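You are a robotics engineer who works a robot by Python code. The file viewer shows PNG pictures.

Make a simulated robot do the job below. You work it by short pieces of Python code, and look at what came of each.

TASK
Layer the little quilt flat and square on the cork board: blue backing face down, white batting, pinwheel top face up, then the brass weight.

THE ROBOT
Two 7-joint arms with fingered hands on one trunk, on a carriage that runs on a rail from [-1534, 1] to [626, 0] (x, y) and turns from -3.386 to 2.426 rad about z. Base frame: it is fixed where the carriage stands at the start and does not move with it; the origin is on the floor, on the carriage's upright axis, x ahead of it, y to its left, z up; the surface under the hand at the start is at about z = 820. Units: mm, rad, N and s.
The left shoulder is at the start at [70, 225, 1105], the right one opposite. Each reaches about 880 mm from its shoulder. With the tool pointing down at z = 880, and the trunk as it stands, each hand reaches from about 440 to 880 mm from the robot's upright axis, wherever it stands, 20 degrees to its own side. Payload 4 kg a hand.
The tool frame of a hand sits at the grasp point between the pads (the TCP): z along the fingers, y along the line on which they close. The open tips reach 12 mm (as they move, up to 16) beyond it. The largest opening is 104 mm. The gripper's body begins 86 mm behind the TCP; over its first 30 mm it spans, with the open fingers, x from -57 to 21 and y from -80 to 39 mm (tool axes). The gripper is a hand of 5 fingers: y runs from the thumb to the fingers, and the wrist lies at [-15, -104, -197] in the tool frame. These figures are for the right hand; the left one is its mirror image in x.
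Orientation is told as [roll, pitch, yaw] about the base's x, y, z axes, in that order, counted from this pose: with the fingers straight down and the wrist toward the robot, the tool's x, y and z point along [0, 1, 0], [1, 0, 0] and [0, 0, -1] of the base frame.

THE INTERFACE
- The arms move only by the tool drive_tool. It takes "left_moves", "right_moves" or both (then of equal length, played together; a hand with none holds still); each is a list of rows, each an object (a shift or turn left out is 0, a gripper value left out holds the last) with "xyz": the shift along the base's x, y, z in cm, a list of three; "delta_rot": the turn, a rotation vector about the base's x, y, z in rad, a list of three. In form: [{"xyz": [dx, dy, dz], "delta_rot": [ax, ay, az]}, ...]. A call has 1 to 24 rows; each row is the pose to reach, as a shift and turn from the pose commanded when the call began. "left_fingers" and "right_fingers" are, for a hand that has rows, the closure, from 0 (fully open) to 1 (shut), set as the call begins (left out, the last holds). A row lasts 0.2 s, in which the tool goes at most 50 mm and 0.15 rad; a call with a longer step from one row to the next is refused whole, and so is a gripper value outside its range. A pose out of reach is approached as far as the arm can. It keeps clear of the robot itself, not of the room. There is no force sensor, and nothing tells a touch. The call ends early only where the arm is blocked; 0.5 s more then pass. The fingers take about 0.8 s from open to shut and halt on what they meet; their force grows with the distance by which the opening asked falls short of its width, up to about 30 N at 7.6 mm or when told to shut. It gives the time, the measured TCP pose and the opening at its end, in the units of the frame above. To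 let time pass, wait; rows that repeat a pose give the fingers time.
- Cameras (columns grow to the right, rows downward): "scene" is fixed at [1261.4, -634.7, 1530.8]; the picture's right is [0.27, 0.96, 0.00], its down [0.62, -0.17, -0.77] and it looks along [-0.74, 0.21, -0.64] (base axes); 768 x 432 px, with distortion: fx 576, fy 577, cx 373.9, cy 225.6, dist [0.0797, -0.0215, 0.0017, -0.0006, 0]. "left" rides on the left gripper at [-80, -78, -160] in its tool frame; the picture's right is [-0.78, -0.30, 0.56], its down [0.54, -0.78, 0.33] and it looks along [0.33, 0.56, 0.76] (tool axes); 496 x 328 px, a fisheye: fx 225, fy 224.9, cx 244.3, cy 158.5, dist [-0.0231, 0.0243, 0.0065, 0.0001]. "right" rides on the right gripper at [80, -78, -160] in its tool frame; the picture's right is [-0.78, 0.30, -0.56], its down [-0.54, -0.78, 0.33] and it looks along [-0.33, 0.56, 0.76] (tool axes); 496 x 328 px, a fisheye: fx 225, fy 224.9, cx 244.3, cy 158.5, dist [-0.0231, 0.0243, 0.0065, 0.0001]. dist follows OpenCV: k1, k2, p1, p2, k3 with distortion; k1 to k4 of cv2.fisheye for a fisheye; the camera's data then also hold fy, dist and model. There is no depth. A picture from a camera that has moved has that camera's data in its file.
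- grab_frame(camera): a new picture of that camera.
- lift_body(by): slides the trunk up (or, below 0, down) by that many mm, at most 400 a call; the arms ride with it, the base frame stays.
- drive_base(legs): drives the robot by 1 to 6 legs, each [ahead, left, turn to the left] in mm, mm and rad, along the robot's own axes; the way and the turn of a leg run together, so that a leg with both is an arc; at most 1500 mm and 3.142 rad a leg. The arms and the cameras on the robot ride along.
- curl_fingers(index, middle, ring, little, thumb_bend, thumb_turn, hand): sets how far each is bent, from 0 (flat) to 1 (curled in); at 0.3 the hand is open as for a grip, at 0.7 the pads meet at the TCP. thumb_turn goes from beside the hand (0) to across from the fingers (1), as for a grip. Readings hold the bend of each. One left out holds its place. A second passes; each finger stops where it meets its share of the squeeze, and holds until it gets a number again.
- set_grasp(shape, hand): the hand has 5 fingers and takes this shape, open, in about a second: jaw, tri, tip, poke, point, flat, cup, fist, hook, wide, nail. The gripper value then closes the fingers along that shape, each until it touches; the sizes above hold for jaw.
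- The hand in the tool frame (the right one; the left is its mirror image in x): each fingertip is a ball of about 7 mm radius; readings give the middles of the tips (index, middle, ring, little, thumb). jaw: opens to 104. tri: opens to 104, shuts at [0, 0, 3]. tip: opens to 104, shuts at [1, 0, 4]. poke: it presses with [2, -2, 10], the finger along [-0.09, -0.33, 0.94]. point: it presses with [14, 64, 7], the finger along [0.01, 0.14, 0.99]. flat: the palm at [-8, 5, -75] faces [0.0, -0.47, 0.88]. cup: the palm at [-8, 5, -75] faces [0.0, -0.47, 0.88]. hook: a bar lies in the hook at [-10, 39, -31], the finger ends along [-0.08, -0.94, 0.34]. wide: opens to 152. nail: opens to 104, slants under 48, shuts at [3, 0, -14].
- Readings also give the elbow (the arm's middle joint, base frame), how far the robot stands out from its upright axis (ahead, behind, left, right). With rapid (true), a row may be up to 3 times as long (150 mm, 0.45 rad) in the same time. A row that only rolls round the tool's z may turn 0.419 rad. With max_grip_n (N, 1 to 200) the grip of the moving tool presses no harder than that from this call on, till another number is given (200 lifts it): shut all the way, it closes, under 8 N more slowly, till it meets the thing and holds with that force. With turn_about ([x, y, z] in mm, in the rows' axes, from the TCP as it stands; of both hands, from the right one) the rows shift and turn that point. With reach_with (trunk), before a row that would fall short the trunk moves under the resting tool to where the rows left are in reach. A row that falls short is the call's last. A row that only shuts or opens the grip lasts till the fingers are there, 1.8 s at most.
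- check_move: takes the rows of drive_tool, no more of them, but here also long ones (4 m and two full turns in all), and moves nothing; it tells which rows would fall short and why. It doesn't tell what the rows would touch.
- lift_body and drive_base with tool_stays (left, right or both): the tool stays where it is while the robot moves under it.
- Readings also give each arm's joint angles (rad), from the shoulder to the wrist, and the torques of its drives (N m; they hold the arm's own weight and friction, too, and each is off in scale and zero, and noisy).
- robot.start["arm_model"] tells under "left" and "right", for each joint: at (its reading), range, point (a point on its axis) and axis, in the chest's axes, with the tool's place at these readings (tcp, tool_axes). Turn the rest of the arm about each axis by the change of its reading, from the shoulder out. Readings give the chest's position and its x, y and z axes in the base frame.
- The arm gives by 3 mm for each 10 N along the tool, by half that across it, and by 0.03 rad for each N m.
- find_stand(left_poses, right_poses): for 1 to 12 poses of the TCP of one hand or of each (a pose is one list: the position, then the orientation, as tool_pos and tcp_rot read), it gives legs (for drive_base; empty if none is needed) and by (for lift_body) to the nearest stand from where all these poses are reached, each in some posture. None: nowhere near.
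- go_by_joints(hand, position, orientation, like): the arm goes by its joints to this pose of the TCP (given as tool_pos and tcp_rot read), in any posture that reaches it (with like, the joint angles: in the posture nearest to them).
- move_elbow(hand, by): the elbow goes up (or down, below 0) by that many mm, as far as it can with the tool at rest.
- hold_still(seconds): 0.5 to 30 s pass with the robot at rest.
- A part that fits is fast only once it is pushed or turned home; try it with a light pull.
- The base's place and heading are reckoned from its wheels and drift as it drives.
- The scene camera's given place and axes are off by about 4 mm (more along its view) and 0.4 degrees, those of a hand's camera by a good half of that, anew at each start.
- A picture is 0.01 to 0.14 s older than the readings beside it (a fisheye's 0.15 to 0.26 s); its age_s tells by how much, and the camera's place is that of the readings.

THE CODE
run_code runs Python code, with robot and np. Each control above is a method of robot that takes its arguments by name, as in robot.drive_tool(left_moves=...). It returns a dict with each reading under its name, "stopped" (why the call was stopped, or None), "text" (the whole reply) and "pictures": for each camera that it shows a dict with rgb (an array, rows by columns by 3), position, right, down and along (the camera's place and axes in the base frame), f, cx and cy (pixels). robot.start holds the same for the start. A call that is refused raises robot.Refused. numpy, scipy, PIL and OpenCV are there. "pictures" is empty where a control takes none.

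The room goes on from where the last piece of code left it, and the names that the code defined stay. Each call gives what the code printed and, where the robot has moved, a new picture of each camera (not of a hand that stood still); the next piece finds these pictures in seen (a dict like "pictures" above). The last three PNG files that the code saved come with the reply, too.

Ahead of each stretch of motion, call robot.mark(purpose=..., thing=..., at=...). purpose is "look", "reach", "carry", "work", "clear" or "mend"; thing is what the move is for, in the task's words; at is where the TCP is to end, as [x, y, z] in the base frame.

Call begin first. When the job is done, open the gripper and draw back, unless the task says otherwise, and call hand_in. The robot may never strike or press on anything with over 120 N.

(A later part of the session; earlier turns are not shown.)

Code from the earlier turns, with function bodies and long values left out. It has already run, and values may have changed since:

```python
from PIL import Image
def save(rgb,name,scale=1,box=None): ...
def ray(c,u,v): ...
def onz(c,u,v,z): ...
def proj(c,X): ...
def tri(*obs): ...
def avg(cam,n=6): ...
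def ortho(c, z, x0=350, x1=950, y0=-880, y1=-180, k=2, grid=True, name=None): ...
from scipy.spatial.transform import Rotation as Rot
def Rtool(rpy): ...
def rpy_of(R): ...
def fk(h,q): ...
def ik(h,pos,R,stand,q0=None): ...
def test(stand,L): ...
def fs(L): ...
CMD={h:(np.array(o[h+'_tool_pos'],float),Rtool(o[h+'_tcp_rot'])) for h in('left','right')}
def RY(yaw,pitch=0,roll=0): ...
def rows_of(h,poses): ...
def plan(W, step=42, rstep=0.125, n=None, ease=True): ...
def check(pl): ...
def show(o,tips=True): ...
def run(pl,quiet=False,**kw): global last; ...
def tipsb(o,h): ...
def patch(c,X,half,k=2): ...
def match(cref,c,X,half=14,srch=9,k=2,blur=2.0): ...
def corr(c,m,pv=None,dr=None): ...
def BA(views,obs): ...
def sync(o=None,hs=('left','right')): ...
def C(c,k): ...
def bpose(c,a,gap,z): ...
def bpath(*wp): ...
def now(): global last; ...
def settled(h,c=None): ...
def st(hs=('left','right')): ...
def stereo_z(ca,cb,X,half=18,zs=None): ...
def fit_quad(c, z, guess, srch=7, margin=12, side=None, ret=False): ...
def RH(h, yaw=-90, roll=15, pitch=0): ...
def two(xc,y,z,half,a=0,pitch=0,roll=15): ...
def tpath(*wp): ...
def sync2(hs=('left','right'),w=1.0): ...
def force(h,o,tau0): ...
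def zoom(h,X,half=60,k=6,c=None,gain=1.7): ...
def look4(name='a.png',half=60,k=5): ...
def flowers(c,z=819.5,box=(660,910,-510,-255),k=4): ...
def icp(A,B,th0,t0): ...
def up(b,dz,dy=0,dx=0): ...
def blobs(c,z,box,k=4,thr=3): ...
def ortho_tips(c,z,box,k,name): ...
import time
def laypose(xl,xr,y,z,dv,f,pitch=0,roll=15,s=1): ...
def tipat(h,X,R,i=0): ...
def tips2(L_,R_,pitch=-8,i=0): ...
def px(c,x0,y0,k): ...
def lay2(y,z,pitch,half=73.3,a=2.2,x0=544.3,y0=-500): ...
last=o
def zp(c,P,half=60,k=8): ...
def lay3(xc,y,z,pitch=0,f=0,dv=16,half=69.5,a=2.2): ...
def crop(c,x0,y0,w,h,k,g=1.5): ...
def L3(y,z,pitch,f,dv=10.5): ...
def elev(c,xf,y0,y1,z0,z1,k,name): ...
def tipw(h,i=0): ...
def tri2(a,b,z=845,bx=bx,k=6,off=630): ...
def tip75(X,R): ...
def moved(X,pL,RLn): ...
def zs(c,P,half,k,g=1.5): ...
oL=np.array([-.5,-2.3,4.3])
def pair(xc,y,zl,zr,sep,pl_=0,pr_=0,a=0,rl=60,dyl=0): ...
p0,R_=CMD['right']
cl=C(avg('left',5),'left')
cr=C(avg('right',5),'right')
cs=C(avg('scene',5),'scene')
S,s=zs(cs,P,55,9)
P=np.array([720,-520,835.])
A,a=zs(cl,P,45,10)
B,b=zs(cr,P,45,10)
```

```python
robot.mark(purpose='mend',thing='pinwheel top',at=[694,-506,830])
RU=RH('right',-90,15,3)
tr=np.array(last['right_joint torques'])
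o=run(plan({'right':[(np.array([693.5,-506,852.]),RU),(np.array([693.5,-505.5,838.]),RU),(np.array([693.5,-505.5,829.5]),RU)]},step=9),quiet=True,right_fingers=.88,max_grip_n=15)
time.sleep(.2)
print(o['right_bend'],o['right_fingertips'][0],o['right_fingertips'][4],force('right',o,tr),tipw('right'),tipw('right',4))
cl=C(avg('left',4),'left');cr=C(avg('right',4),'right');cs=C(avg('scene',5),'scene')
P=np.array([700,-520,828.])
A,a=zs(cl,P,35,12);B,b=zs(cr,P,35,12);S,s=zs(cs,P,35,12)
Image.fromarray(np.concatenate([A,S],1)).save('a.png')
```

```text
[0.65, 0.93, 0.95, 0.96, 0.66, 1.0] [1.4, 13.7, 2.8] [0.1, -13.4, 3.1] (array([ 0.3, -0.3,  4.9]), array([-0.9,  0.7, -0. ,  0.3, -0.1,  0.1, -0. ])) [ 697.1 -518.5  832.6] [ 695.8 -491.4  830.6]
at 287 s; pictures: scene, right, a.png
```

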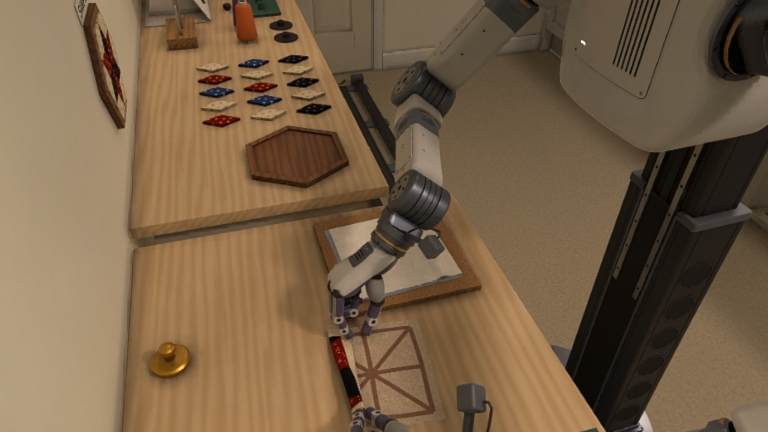

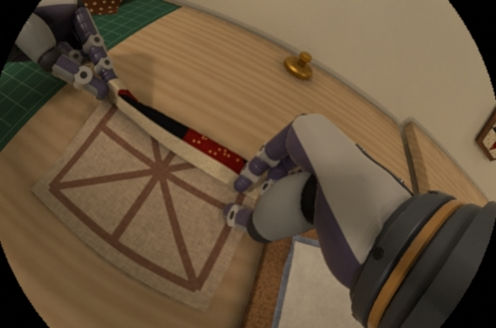

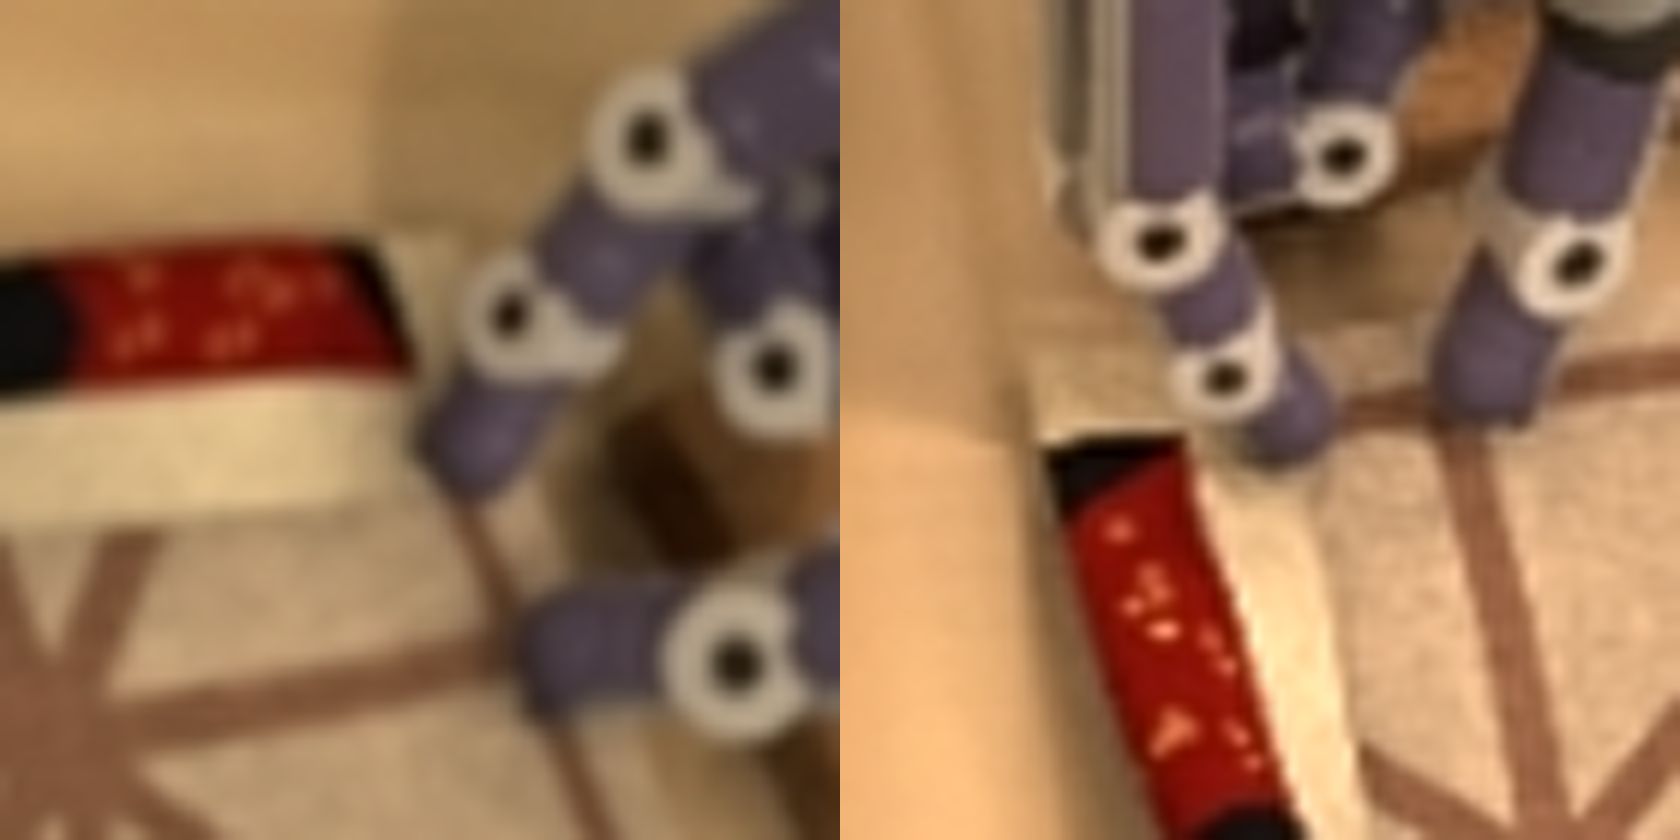

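```python
o=robot.curl_fingers(index=0.35,hand='right');last=o
time.sleep(.2)
print(o['right_bend'],o['right_fingertips'][0],o['right_fingertips'][4],force('right',o,tr),tipw('right'),tipw('right',4))
cl=C(avg('left',4),'left');cr=C(avg('right',4),'right');cs=C(avg('scene',5),'scene')
P=np.array([720,-540,828.])
A,a=zs(cl,P,45,10);B,b=zs(cr,P,45,10);S,s=zs(cs,P,45,10)
Image.fromarray(np.concatenate([A,S],1)).save('a.png');Image.fromarray(B).save('b.png')
```

```text
[0.41, 0.93, 0.95, 0.96, 0.64, 1.0] [6.0, 44.0, 6.0] [0.1, -13.6, 3.0] (array([-0.8,  0.4,  5.3]), array([-0.6,  0.4, -0.4,  0.3, -0.2,  0.1,  0. ])) [ 702.3 -549.1  831.9] [ 695.7 -491.5  830.4]
at 289 s; pictures: scene, right, a.png, b.png
```

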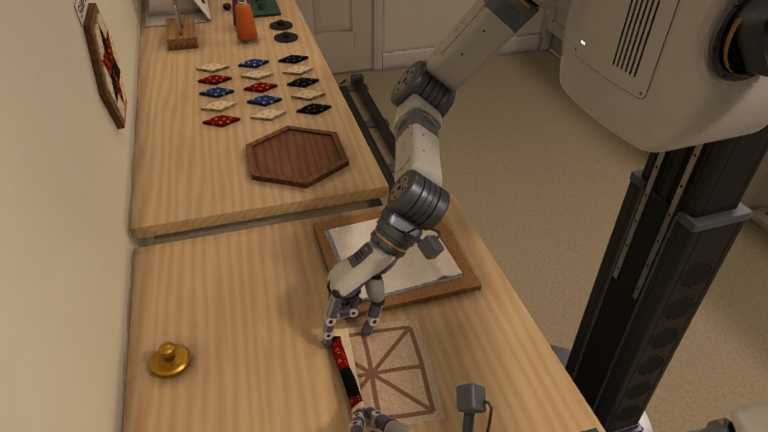

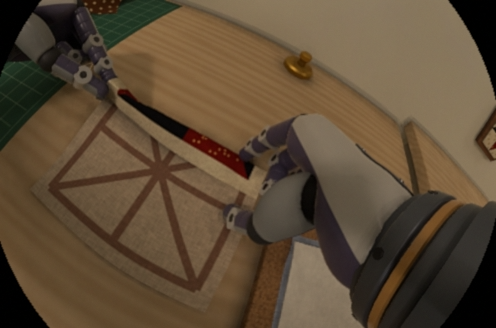

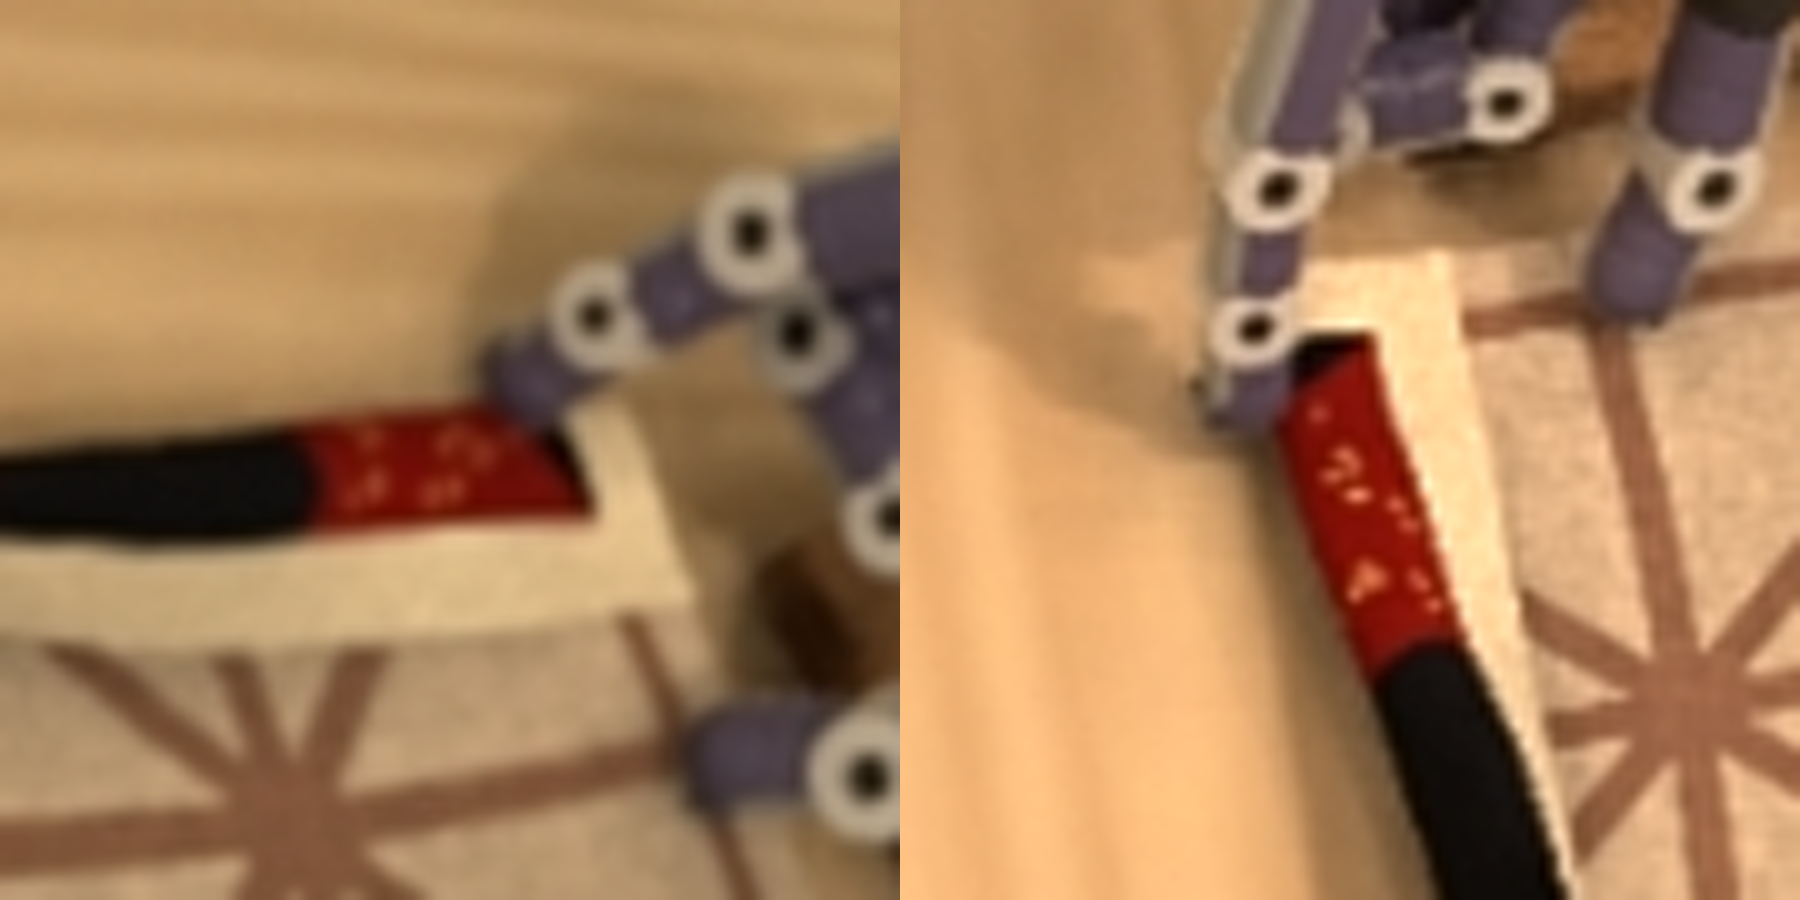

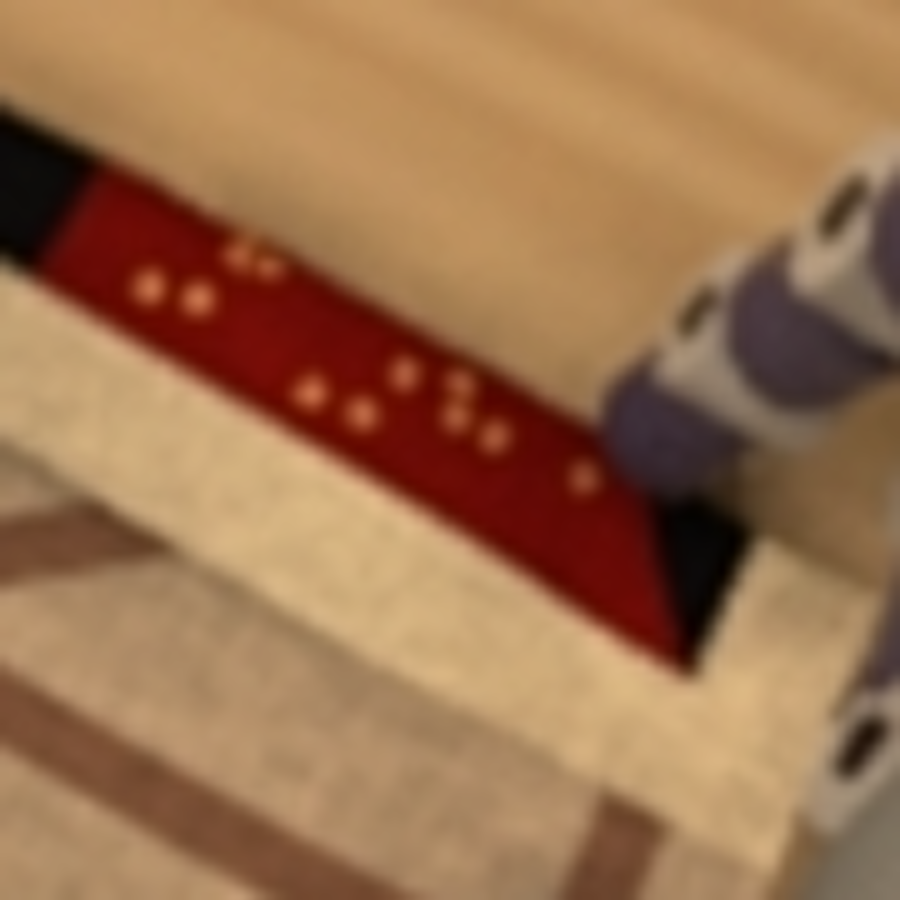

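```python
robot.mark(purpose='mend',thing='pinwheel top',at=[738,-527,865])
A1=RH('left',-90,60,-35);Lp=CMD['left'][0]+CMD['left'][1]@oL
RU=RH('right',-90,15,0)
Wl=[(Lp+[-1,-1,10]-RH('left',-90,60,-6)@oL,RH('left',-90,60,-6)),(Lp+[-6,-12,36]-A1@oL,A1)]
Wr=[(np.array([694,-505.5,850.]),RU),(np.array([730,-524,868.]),RU)]
pl=plan({'left':Wl,'right':Wr},step=14,rstep=.09);tx=check(pl);print(tx)
if tx.startswith('every'):
    o=run({h:pl[h][:2] for h in pl},quiet=True)
    o=run({h:pl[h][2:] for h in pl},quiet=True,right_fingers=.55,max_grip_n=6)
    time.sleep(.3)
    print(o['left_gripper_width'],o['left_fingertips'][0],o['left_fingertips'][4],o['right_fingertips'][0],o['right_fingertips'][4])
    cl=C(avg('left',4),'left');cr=C(avg('right',4),'right');cs=C(avg('scene',5),'scene')
    P=np.array([745,-530,838.])
    A,a=zs(cl,P,60,8);B,b=zs(cr,P,60,8);S,s=zs(cs,P,55,9)
    Image.fromarray(np.concatenate([A,B],1)).save('a.png');Image.fromarray(S).save('b.png')
```

```text
every row is in reach
left fingertips at the last pose, as now bent (base frame): [[843.0, -551.0, 890.0], [901.0, -557.0, 911.0], [915.0, -550.0, 903.0], [926.0, -544.0, 897.0], [844.0, -539.0, 895.0]]
right fingertips at the last pose, as now bent (base frame): [[737.0, -575.0, 865.0], [709.0, -520.0, 911.0], [691.0, -517.0, 915.0], [679.0, -516.0, 919.0], [731.0, -510.0, 865.0]]
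0.2 [-1.9, 2.8, 4.1] [1.8, -6.9, 3.7] [-0.7, 30.8, 3.6] [0.0, -32.4, 2.9]
at 293 s; pictures: scene, right, left, a.png, b.png
```

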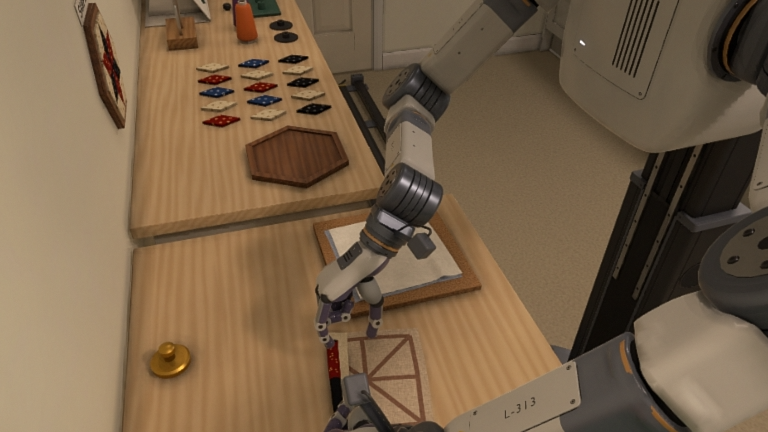

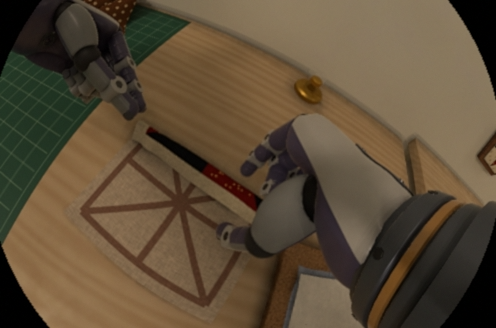

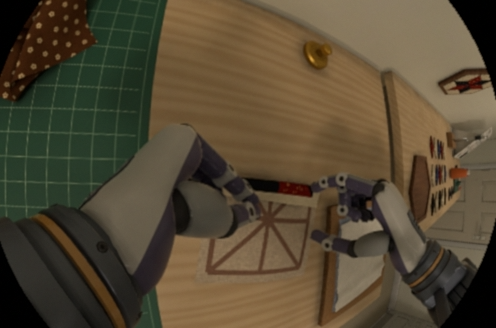

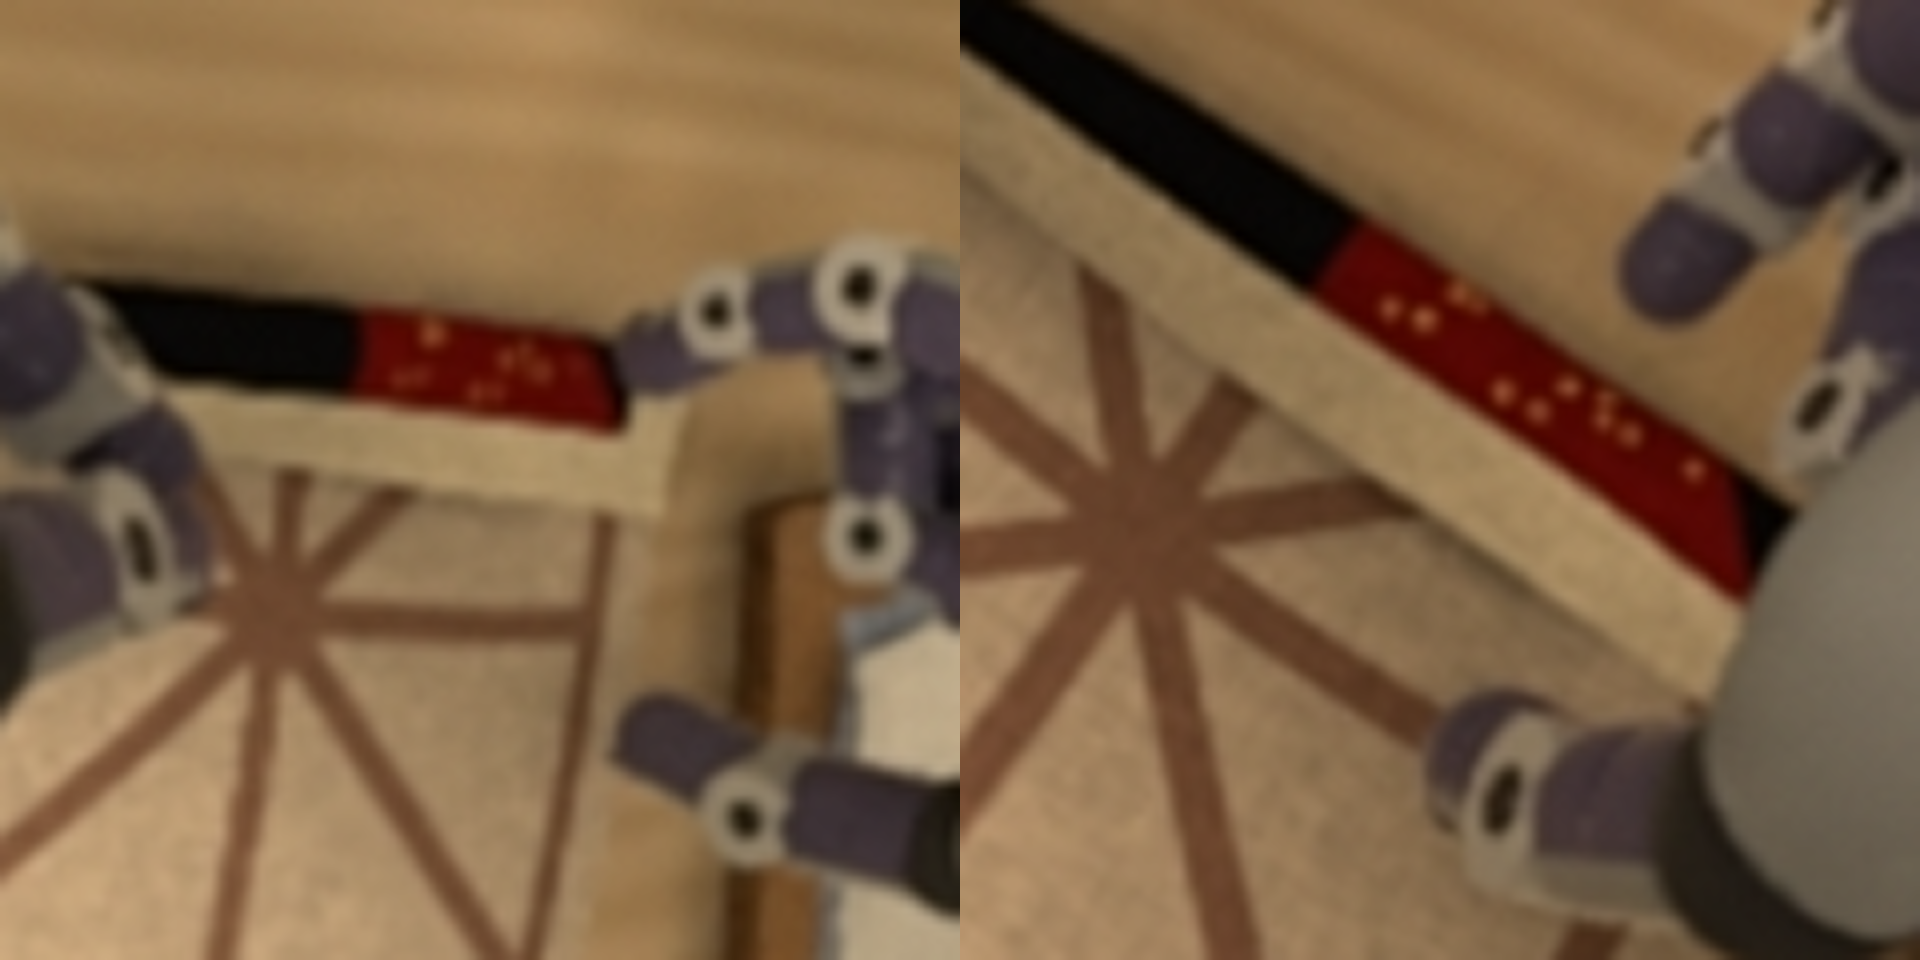

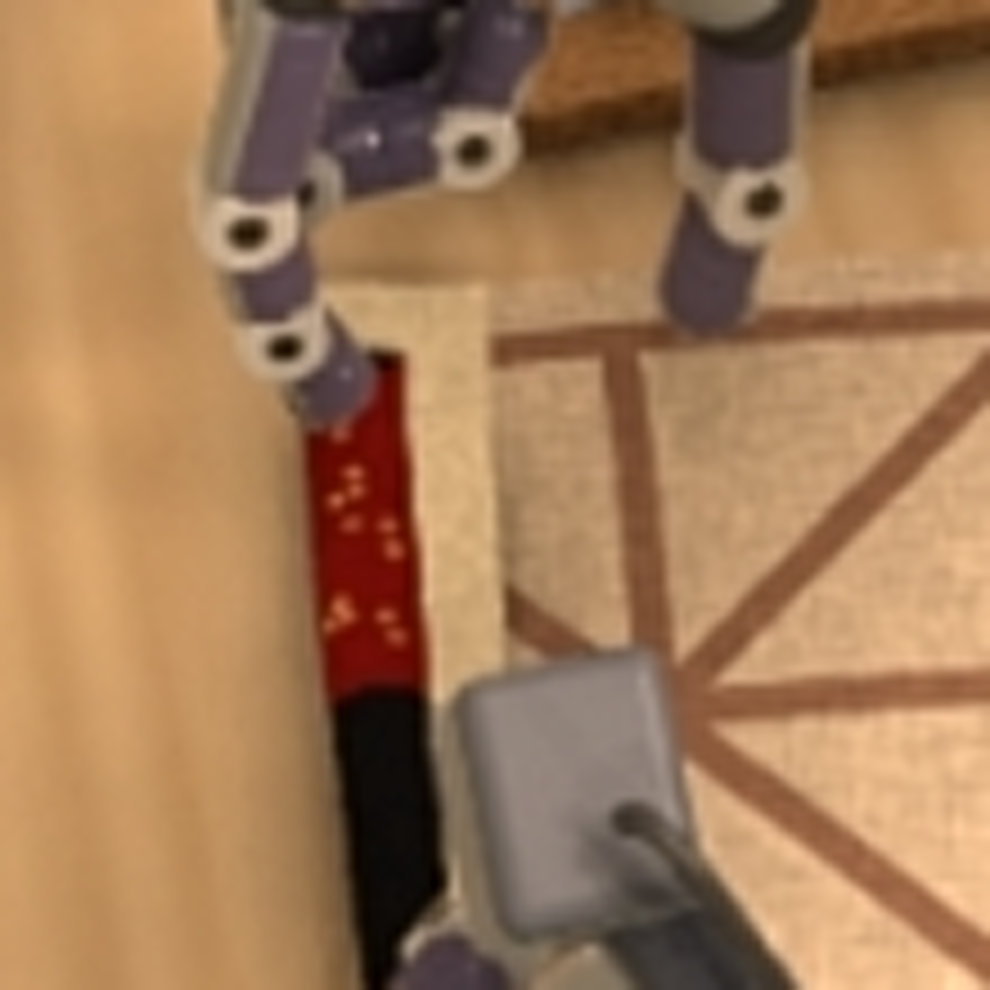

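```python
robot.mark(purpose='mend',thing='pinwheel top',at=[835,-540,880])
RL=RH('left',-96,15,0)
pl=plan({'left':[(np.array([836,-538,884.]),RL)]},step=14,rstep=.12);print(check(pl))
o=run(pl,quiet=True,left_fingers=.55)
time.sleep(.3)
cl=C(avg('left',8),'left');cr=C(avg('right',8),'right');cs=C(avg('scene',5),'scene')
bx=(660,880,-590,-470)
A=ortho(cl,830,*bx,6);B=ortho(cr,830,*bx,6)
Image.fromarray((np.concatenate([A,B],1)*1.5).clip(0,255).astype(np.uint8)).save('a.png')
```

```text
left hand would fall short: row 7, 8, 9, 10, 11 (row 7: joint 3, 7 at its end (1 is at the shoulder); short by 2.0 mm and 0.087 rad; another posture of the arm reaches the last pose; with reach_with the robot looks for a place from which the rows are in reach)
left fingertips at the last pose, as now bent (base frame): [[831.0, -539.0, 881.0], [857.0, -535.0, 932.0], [874.0, -534.0, 934.0], [887.0, -535.0, 937.0], [836.0, -531.0, 880.0]]
at 294 s; pictures: scene, left, a.png
```

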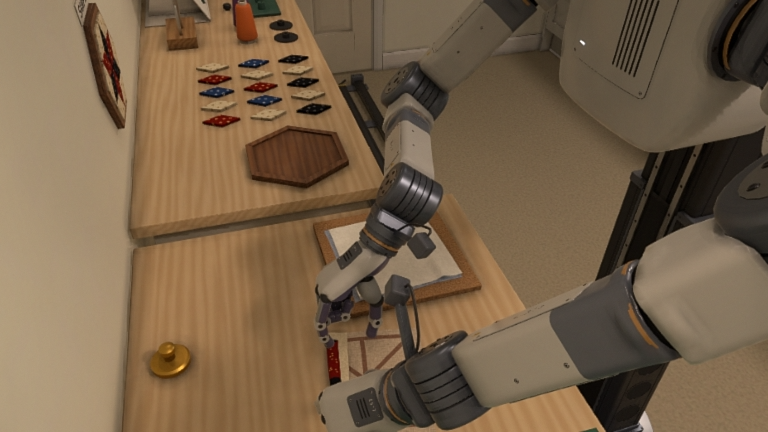

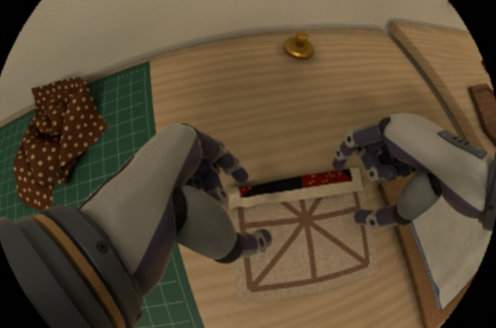

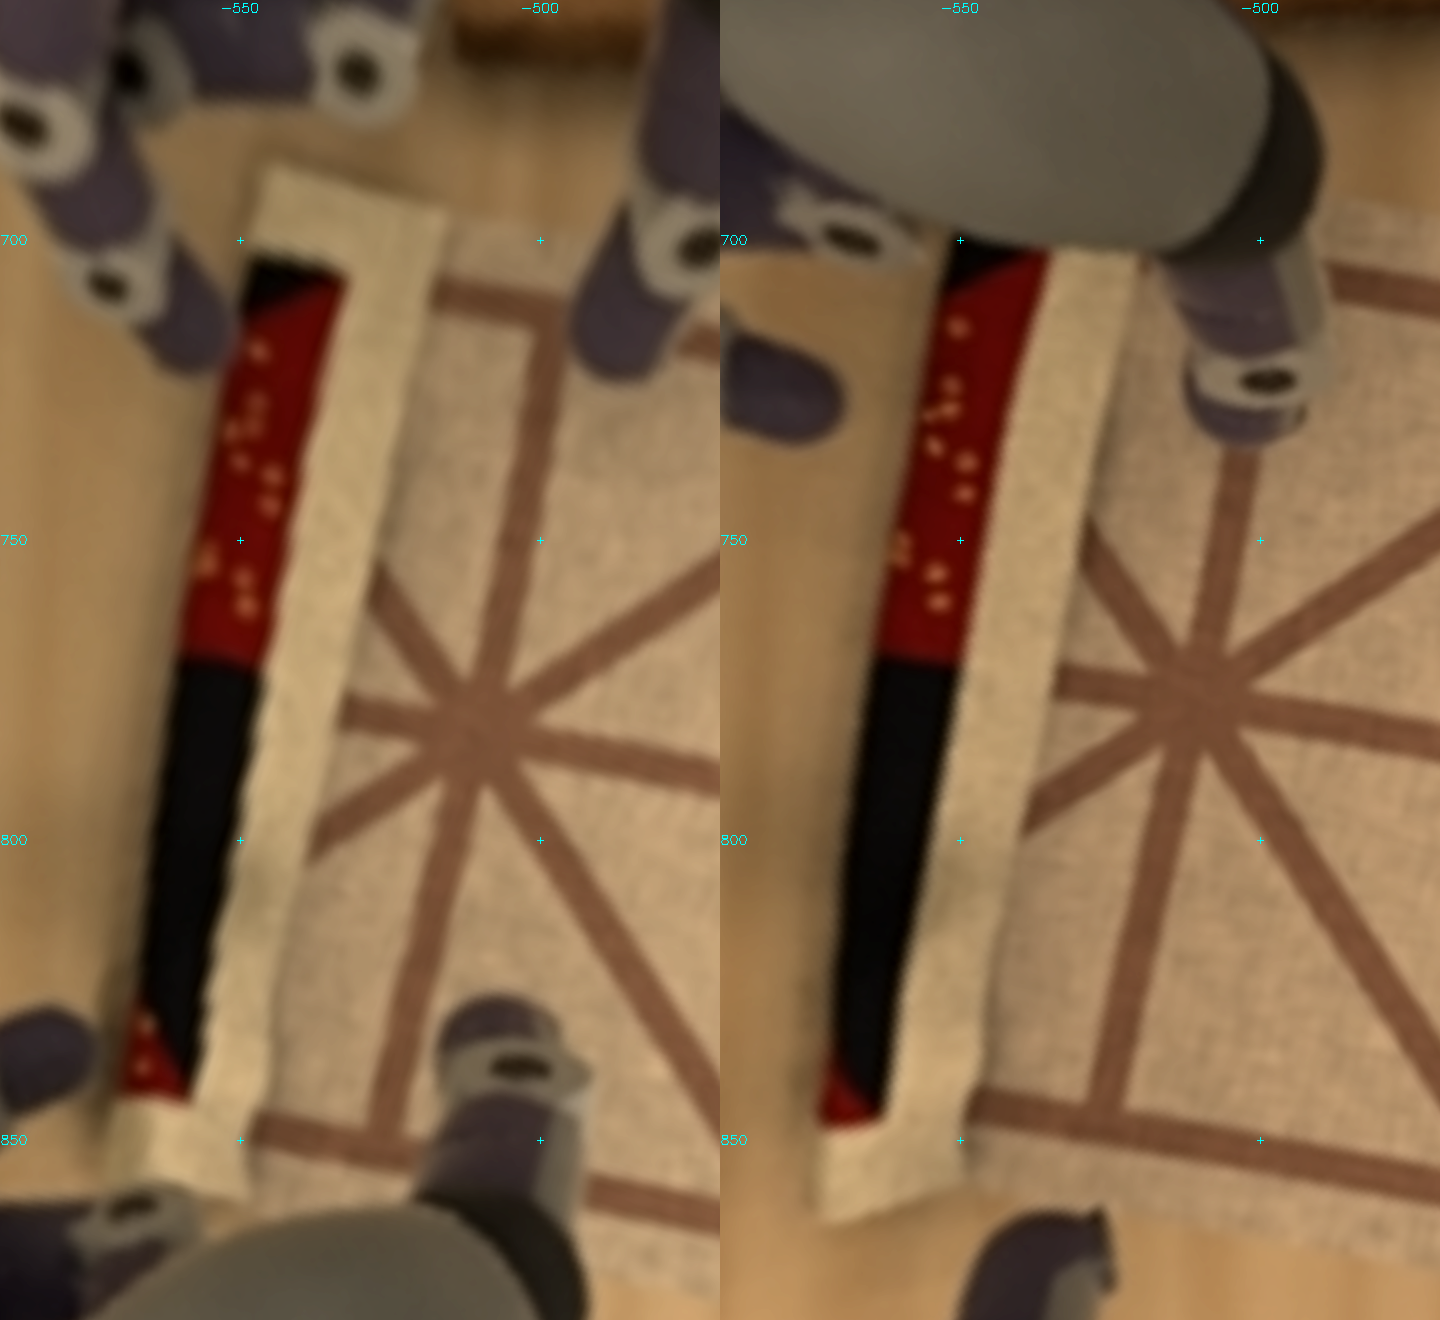

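```python
print([l for l in last['text'].split('\n') if l.startswith(('left_joint a','left_elbow','left hand','left joints','left_tool','left_tcp'))])
p,R=settled('left');CMD['left']=(p,R);print(p.round(1),np.degrees(rpy_of(R)).round(1),cl['position'],cr['position'])
def t2(a,b):return tri2(a,b,z=830,bx=bx,k=6,off=720)
for n,u,v in [('ctr',(475,735),(1190,708)),('T left',(385,1150),(1100,1125)),('mid inner',(263,668),(962,665)),('L inner',(192,1102),(884,1122)),('L corner',(250,1202),(965,1185)),('L fold border',(120,1095),(820,1132)),('dotA',(247,608),(938,602)),('dotB',(268,505),(965,493)),('dotC',(259,350),(959,327)),('dotD',(240,462),(934,446))]:
    print(n,t2(u,v))
for yaw in(-99,-94,-90):
    print(yaw,check(plan({'left':[(np.array([836,-538,870.]),RH('left',yaw,15,0))]},step=14,rstep=.12))[:260])
```

```text
['left_tool_pos: [840.2, -542.4, 885.2]', 'left_tcp_rot: [-0.569, 0.22, -1.583]', 'left_joint angles: [1.731, 0.735, -2.569, 1.616, -0.25, 0.051, 2.916]', 'left_elbow: [1079.2, -307.4, 1307.7]', 'left hand out of reach, approached as far as the arm can: row 7 (row 7: joint 3, 7 at its end (1 is at the shoulder); short by 2.0 mm and 0.087 rad)', "left joints allow a turn about the tool's z of: [1.92, 0.0]"]
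[ 841.2 -541.3  886.5] [-32.7  12.6 -90.7] [ 860.199 -504.898 1077.479] [ 764.765 -446.287 1043.551]
ctr (array([ 779.4, -512.3,  823.4]), [1.6, 1.6])
T left (array([ 850.6, -527.6,  824.1]), [1.5, 1.5])
mid inner (array([ 771.6, -546.7,  833.5]), [1.4, 1.4])
L inner (array([ 843.8, -556.7,  839.5]), [0.9, 0.9])
L corner (array([ 859.7, -549.9,  826.3]), [1.1, 1.1])
L fold border (array([ 843.6, -566.4,  842.3]), [0.4, 0.4])
dotA (array([ 761.7, -549.6,  834.6]), [2.0, 2.0])
dotB (array([ 743.6, -546.4,  832.1]), [1.9, 1.9])
dotC (array([ 715.9, -548.6,  829.2]), [2.2, 2.2])
dotD (array([ 736.1, -551.3,  832. ]), [2.3, 2.3])
-99 left hand would fall short: row 2, 3, 4, 5, 6 (row 2: joint 3, 7 at its end (1 is at the shoulder); short by 3.0 mm and 0.087 rad; another posture of the arm reaches the last pose; with reach_with the robot looks for a place from which the rows are in reach)
l
-94 left hand would fall short: row 2, 3, 4, 5, 6 (row 2: joint 3, 7 at its end (1 is at the shoulder); short by 3.0 mm and 0.087 rad; another posture of the arm reaches the last pose; with reach_with the robot looks for a place from which the rows are in reach)
l
-90 left hand would fall short: row 2, 3, 4, 5, 6 (row 2: joint 3, 7 at its end (1 is at the shoulder); short by 4.0 mm and 0.105 rad; another posture of the arm reaches the last pose; with reach_with the robot looks for a place from which the rows are in reach)
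l
at 294 s; pictures: scene
```

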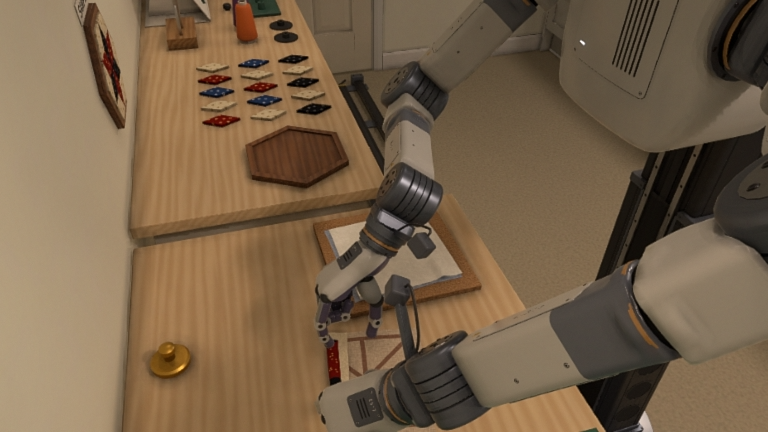

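```python
robot.mark(purpose='mend',thing='pinwheel top',at=[841,-541,886])
o=robot.move_elbow(hand='left',by=-150);last=o
print([l for l in last['text'].split('\n') if l.startswith(('left_joint a','left_elbow','left hand','left joints','left_tool','left_tcp'))],o['stopped'])
p,R=settled('left');CMD['left']=(p,R)
for yaw in(-99,-94):
    print(yaw,check(plan({'left':[(np.array([836,-538,870.]),RH('left',yaw,15,0))]},step=14,rstep=.12))[:260])
```

```text
['left_tool_pos: [839.9, -542.3, 885.1]', 'left_tcp_rot: [-0.571, 0.222, -1.583]', 'left_joint angles: [1.731, 0.735, -2.569, 1.616, -0.248, 0.052, 2.916]', 'left_elbow: [1079.2, -307.4, 1307.7]', 'left hand out of reach, approached as far as the arm can: row 1'] None
-99 left hand would fall short: row 2, 3, 4, 5, 6 (row 2: joint 3, 7 at its end (1 is at the shoulder); short by 3.0 mm and 0.087 rad; another posture of the arm reaches the last pose; with reach_with the robot looks for a place from which the rows are in reach)
l
-94 left hand would fall short: row 2, 3, 4, 5, 6 (row 2: joint 3, 7 at its end (1 is at the shoulder); short by 3.0 mm and 0.087 rad; another posture of the arm reaches the last pose; with reach_with the robot looks for a place from which the rows are in reach)
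l
at 295 s; pictures: scene
```

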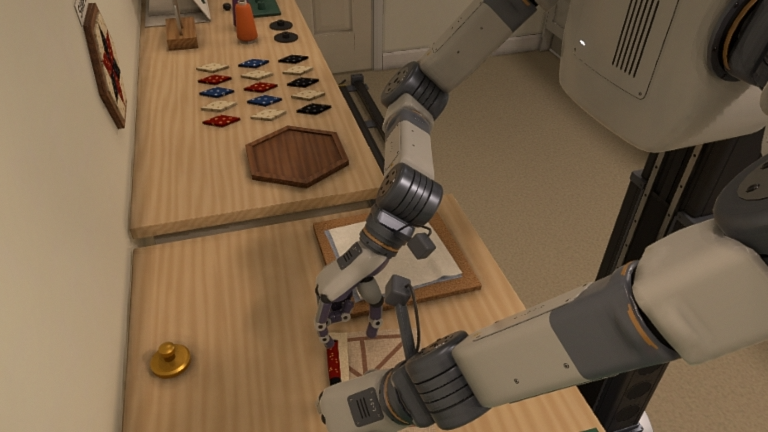

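```python
from scipy.optimize import least_squares
q0=np.array(last['left_joint angles']);ch=np.array(last['chest position']);CA=np.array(last['chest axes']).T
def fkw(q):
    r=fk('left',q);return ch+CA@r[0],CA@r[1]
print(fkw(q0)[0].round(1),CMD['left'][0].round(1))
def ik(p,R,like):
    f=lambda q:np.r_[(fkw(q)[0]-p)/100,Rot.from_matrix(fkw(q)[1]@R.T).as_rotvec()*3,(q-like)*.02]
    return least_squares(f,like).x
like=np.array([0.953,0.904,-1.499,1.635,0.686,-0.581,1.119])
pT=np.array([850,-540,905.]);RT=RH('left',-99,30,0)
q1=ik(pT,RT,like);print(q1.round(3))
for t in np.linspace(0,1,9):
    p,R=fkw(q0+(q1-q0)*t);print(p.round(),np.degrees(rpy_of(R)).round(),'cam',(p+R@[-80,-78,-160]).round(),'low',round(min((p+R@np.array(v))[2] for v in [[0,32,12],[0,-33,12],[55,25,-55]])))
```

```text
[ 840.9 -541.2  886.5] [ 840.9 -541.2  886.5]
[ 0.945  1.045 -1.397  1.687  1.404 -0.446  0.51 ]
[ 841. -541.  886.] [-33.  13. -91.] cam [ 860. -504. 1077.] low 870
[ 816. -552.  890.] [-35.   7. -92.] cam [ 845. -498. 1076.] low 876
[ 803. -562.  894.] [-36.   3. -91.] cam [ 835. -495. 1074.] low 882
[ 800. -569.  896.] [-36.   1. -90.] cam [ 830. -493. 1073.] low 886
[ 805. -572.  896.] [-35.  -1. -90.] cam [ 830. -491. 1072.] low 885
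[ 815. -570.  895.] [-33.  -1. -90.] cam [ 834. -489. 1071.] low 884
[ 826. -563.  895.] [-31.  -1. -92.] cam [ 843. -484. 1073.] low 884
[ 838. -553.  898.] [-30.   0. -95.] cam [ 856. -476. 1076.] low 887
[ 850. -540.  905.] [-30.  -0. -99.] cam [ 873. -465. 1084.] low 895
at 295 s; pictures: none, as the robot has not moved
```

```python
nn=np.array([-.19,-.98,0]);RSr=RH('right',-100,22,0);RSl=RH('left',-100,22,0)
Er=np.array([720,-521.5,0]);El=np.array([834,-545.3,0])
def thumbs(sl,zl,sr,zr):return {'left':tipat('left',El+sl*nn+[0,0,zl],RSl,4),'right':tipat('right',Er+sr*nn+[0,0,zr],RSr,4)}
B0=thumbs(-15,872,-15,848)
robot.mark(purpose='mend',thing='pinwheel top',at=B0['right'][0].round().tolist())
pl=plan({'right':[B0['right']]},step=14,rstep=.1);tx=check(pl);print(tx[:80])
if tx.startswith('every'):
    run(pl,quiet=True)
    q1=ik(B0['left'][0],RSl,like);print(q1.round(2))
    for t in np.linspace(0,1,6):
        p,R=fkw(q0+(q1-q0)*t);print(p.round(),'cam',(p+R@[-80,-78,-160]).round(),'rcam',(CMD['right'][0]+RSr@[80,-78,-160]).round())
```

```text
every row is in reach
right fingertips at the last pose, as now bent (base frame
[ 1.05  0.93 -1.55  1.62  1.11 -0.46  0.74]
[ 841. -541.  886.] cam [ 860. -504. 1077.] rcam [ 744. -464. 1029.]
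[ 809. -562.  890.] cam [ 836. -498. 1073.] rcam [ 744. -464. 1029.]
[ 800. -578.  891.] cam [ 821. -497. 1067.] rcam [ 744. -464. 1029.]
[ 805. -584.  886.] cam [ 815. -496. 1060.] rcam [ 744. -464. 1029.]
[ 819. -578.  879.] cam [ 819. -493. 1055.] rcam [ 744. -464. 1029.]
[ 833. -562.  875.] cam [ 833. -482. 1053.] rcam [ 744. -464. 1029.]
at 296 s; pictures: scene, right
```

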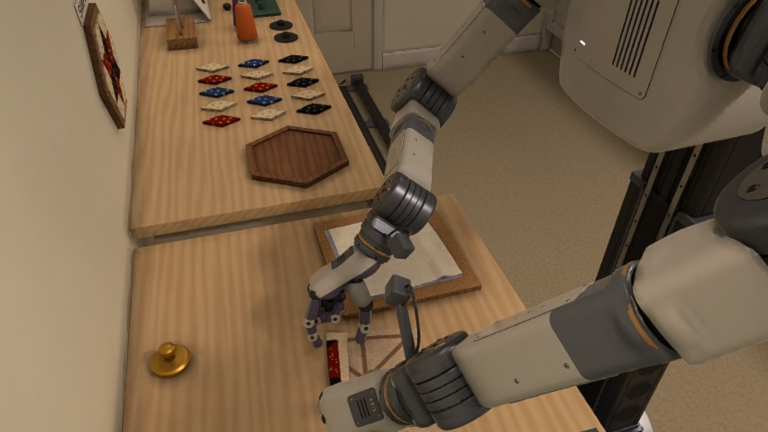

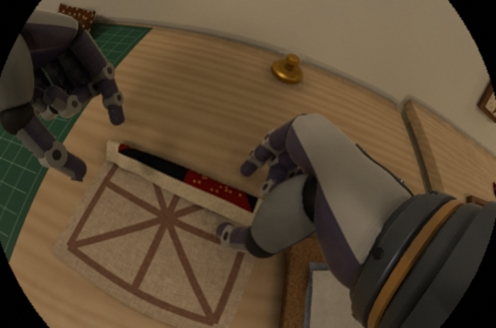

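```python
pT=B0['left'][0]+[0,0,8];q1=ik(pT,RSl,like)
robot.mark(purpose='mend',thing='pinwheel top',at=pT.round().tolist())
o=robot.go_by_joints(hand='left',position=pT.tolist(),orientation=list(map(float,rpy_of(RSl))),like=q1.tolist());last=o
CMD['left']=(pT,RSl)
print([l for l in last['text'].split('\n') if l.startswith(('left_joint a','left_elbow','left hand','left joints','left_tool','left_tcp'))],o['stopped']);st()
pl=plan(tpath(thumbs(-15,845,-15,840),thumbs(-14,831.3,-14,831.8)),step=10);tx=check(pl);print(tx[:300])
tl=np.array(last['left_joint torques']);tr=np.array(last['right_joint torques'])
```

```text
['left_tool_pos: [833.9, -562.2, 883.3]', 'left_tcp_rot: [-0.383, -0.002, -1.748]', 'left_joint angles: [1.044, 0.942, -1.52, 1.641, 1.126, -0.489, 0.73]', 'left_elbow: [1117.6, -234.4, 1178.4]'] None
left settled [ 834.1 -561.6  884.5] err [1.1 0.2 1.5] [ -22.1   -0.  -100. ]
right settled [ 716.1 -539.3  850.9] err [-0.1 -0.7  0.2] [  22.     0.1 -100.1]
every row is in reach
left fingertips at the last pose, as now bent (base frame): [[826.0, -592.0, 831.0], [859.0, -563.0, 875.0], [878.0, -564.0, 877.0], [890.0, -565.0, 878.0], [837.0, -531.0, 832.0]]
right fingertips at the last pose, as now bent (base frame): [[712.0, -570.0, 831.0], [691.0, -53
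at 299 s; pictures: scene, left
```

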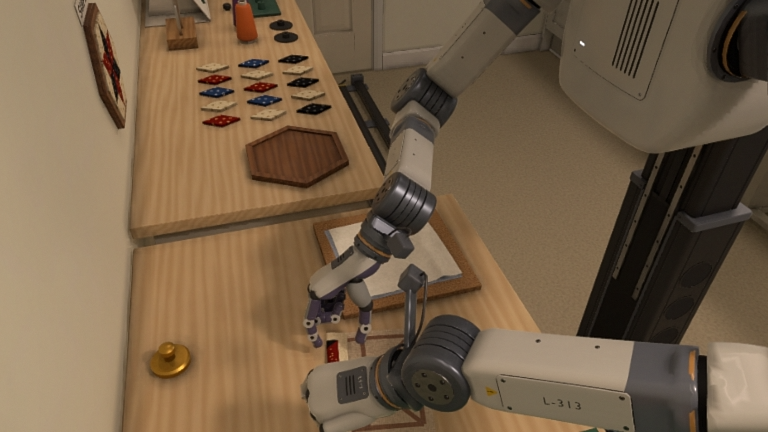

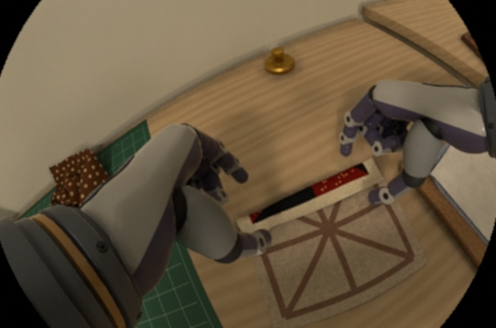

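```python
def go(*wp,step=10,rstep=.1,**kw):
    pl=plan(tpath(*wp),step=step,rstep=rstep);tx=check(pl)
    if not tx.startswith('every'):raise RuntimeError(tx)
    return run(pl,quiet=True,**kw)
def two_zoom(Pl,Pr,half=32,k=9,name='a.png',n=4):
    global cl,cr
    cl=C(avg('left',n),'left');cr=C(avg('right',n),'right')
    Image.fromarray(np.concatenate([np.concatenate([zs(cl,Pl,half,k,1.8)[0],zs(cl,Pr,half,k,1.8)[0]],1),np.concatenate([zs(cr,Pl,half,k,1.8)[0],zs(cr,Pr,half,k,1.8)[0]],1)],0)).save(name)
robot.mark(purpose='mend',thing='pinwheel top',at=[775,-560,835])
o=go(thumbs(-15,843,-15,839),thumbs(-14,830.3,-14,831.6),thumbs(-5,830.3,-4.5,831.6),step=8)
time.sleep(.3)
print(tipw('left',4),tipw('right',4),force('left',o,tl)[0],force('right',o,tr)[0])
two_zoom(El+[0,0,832],Er+[0,0,832])
```

```text
[ 835.2 -541.5  831.4] [ 721.3 -518.3  830.6] [ 0.3 -0.1 -0.3] [-1.6  1.3  1.7]
at 302 s; pictures: scene, right, left, a.png
```

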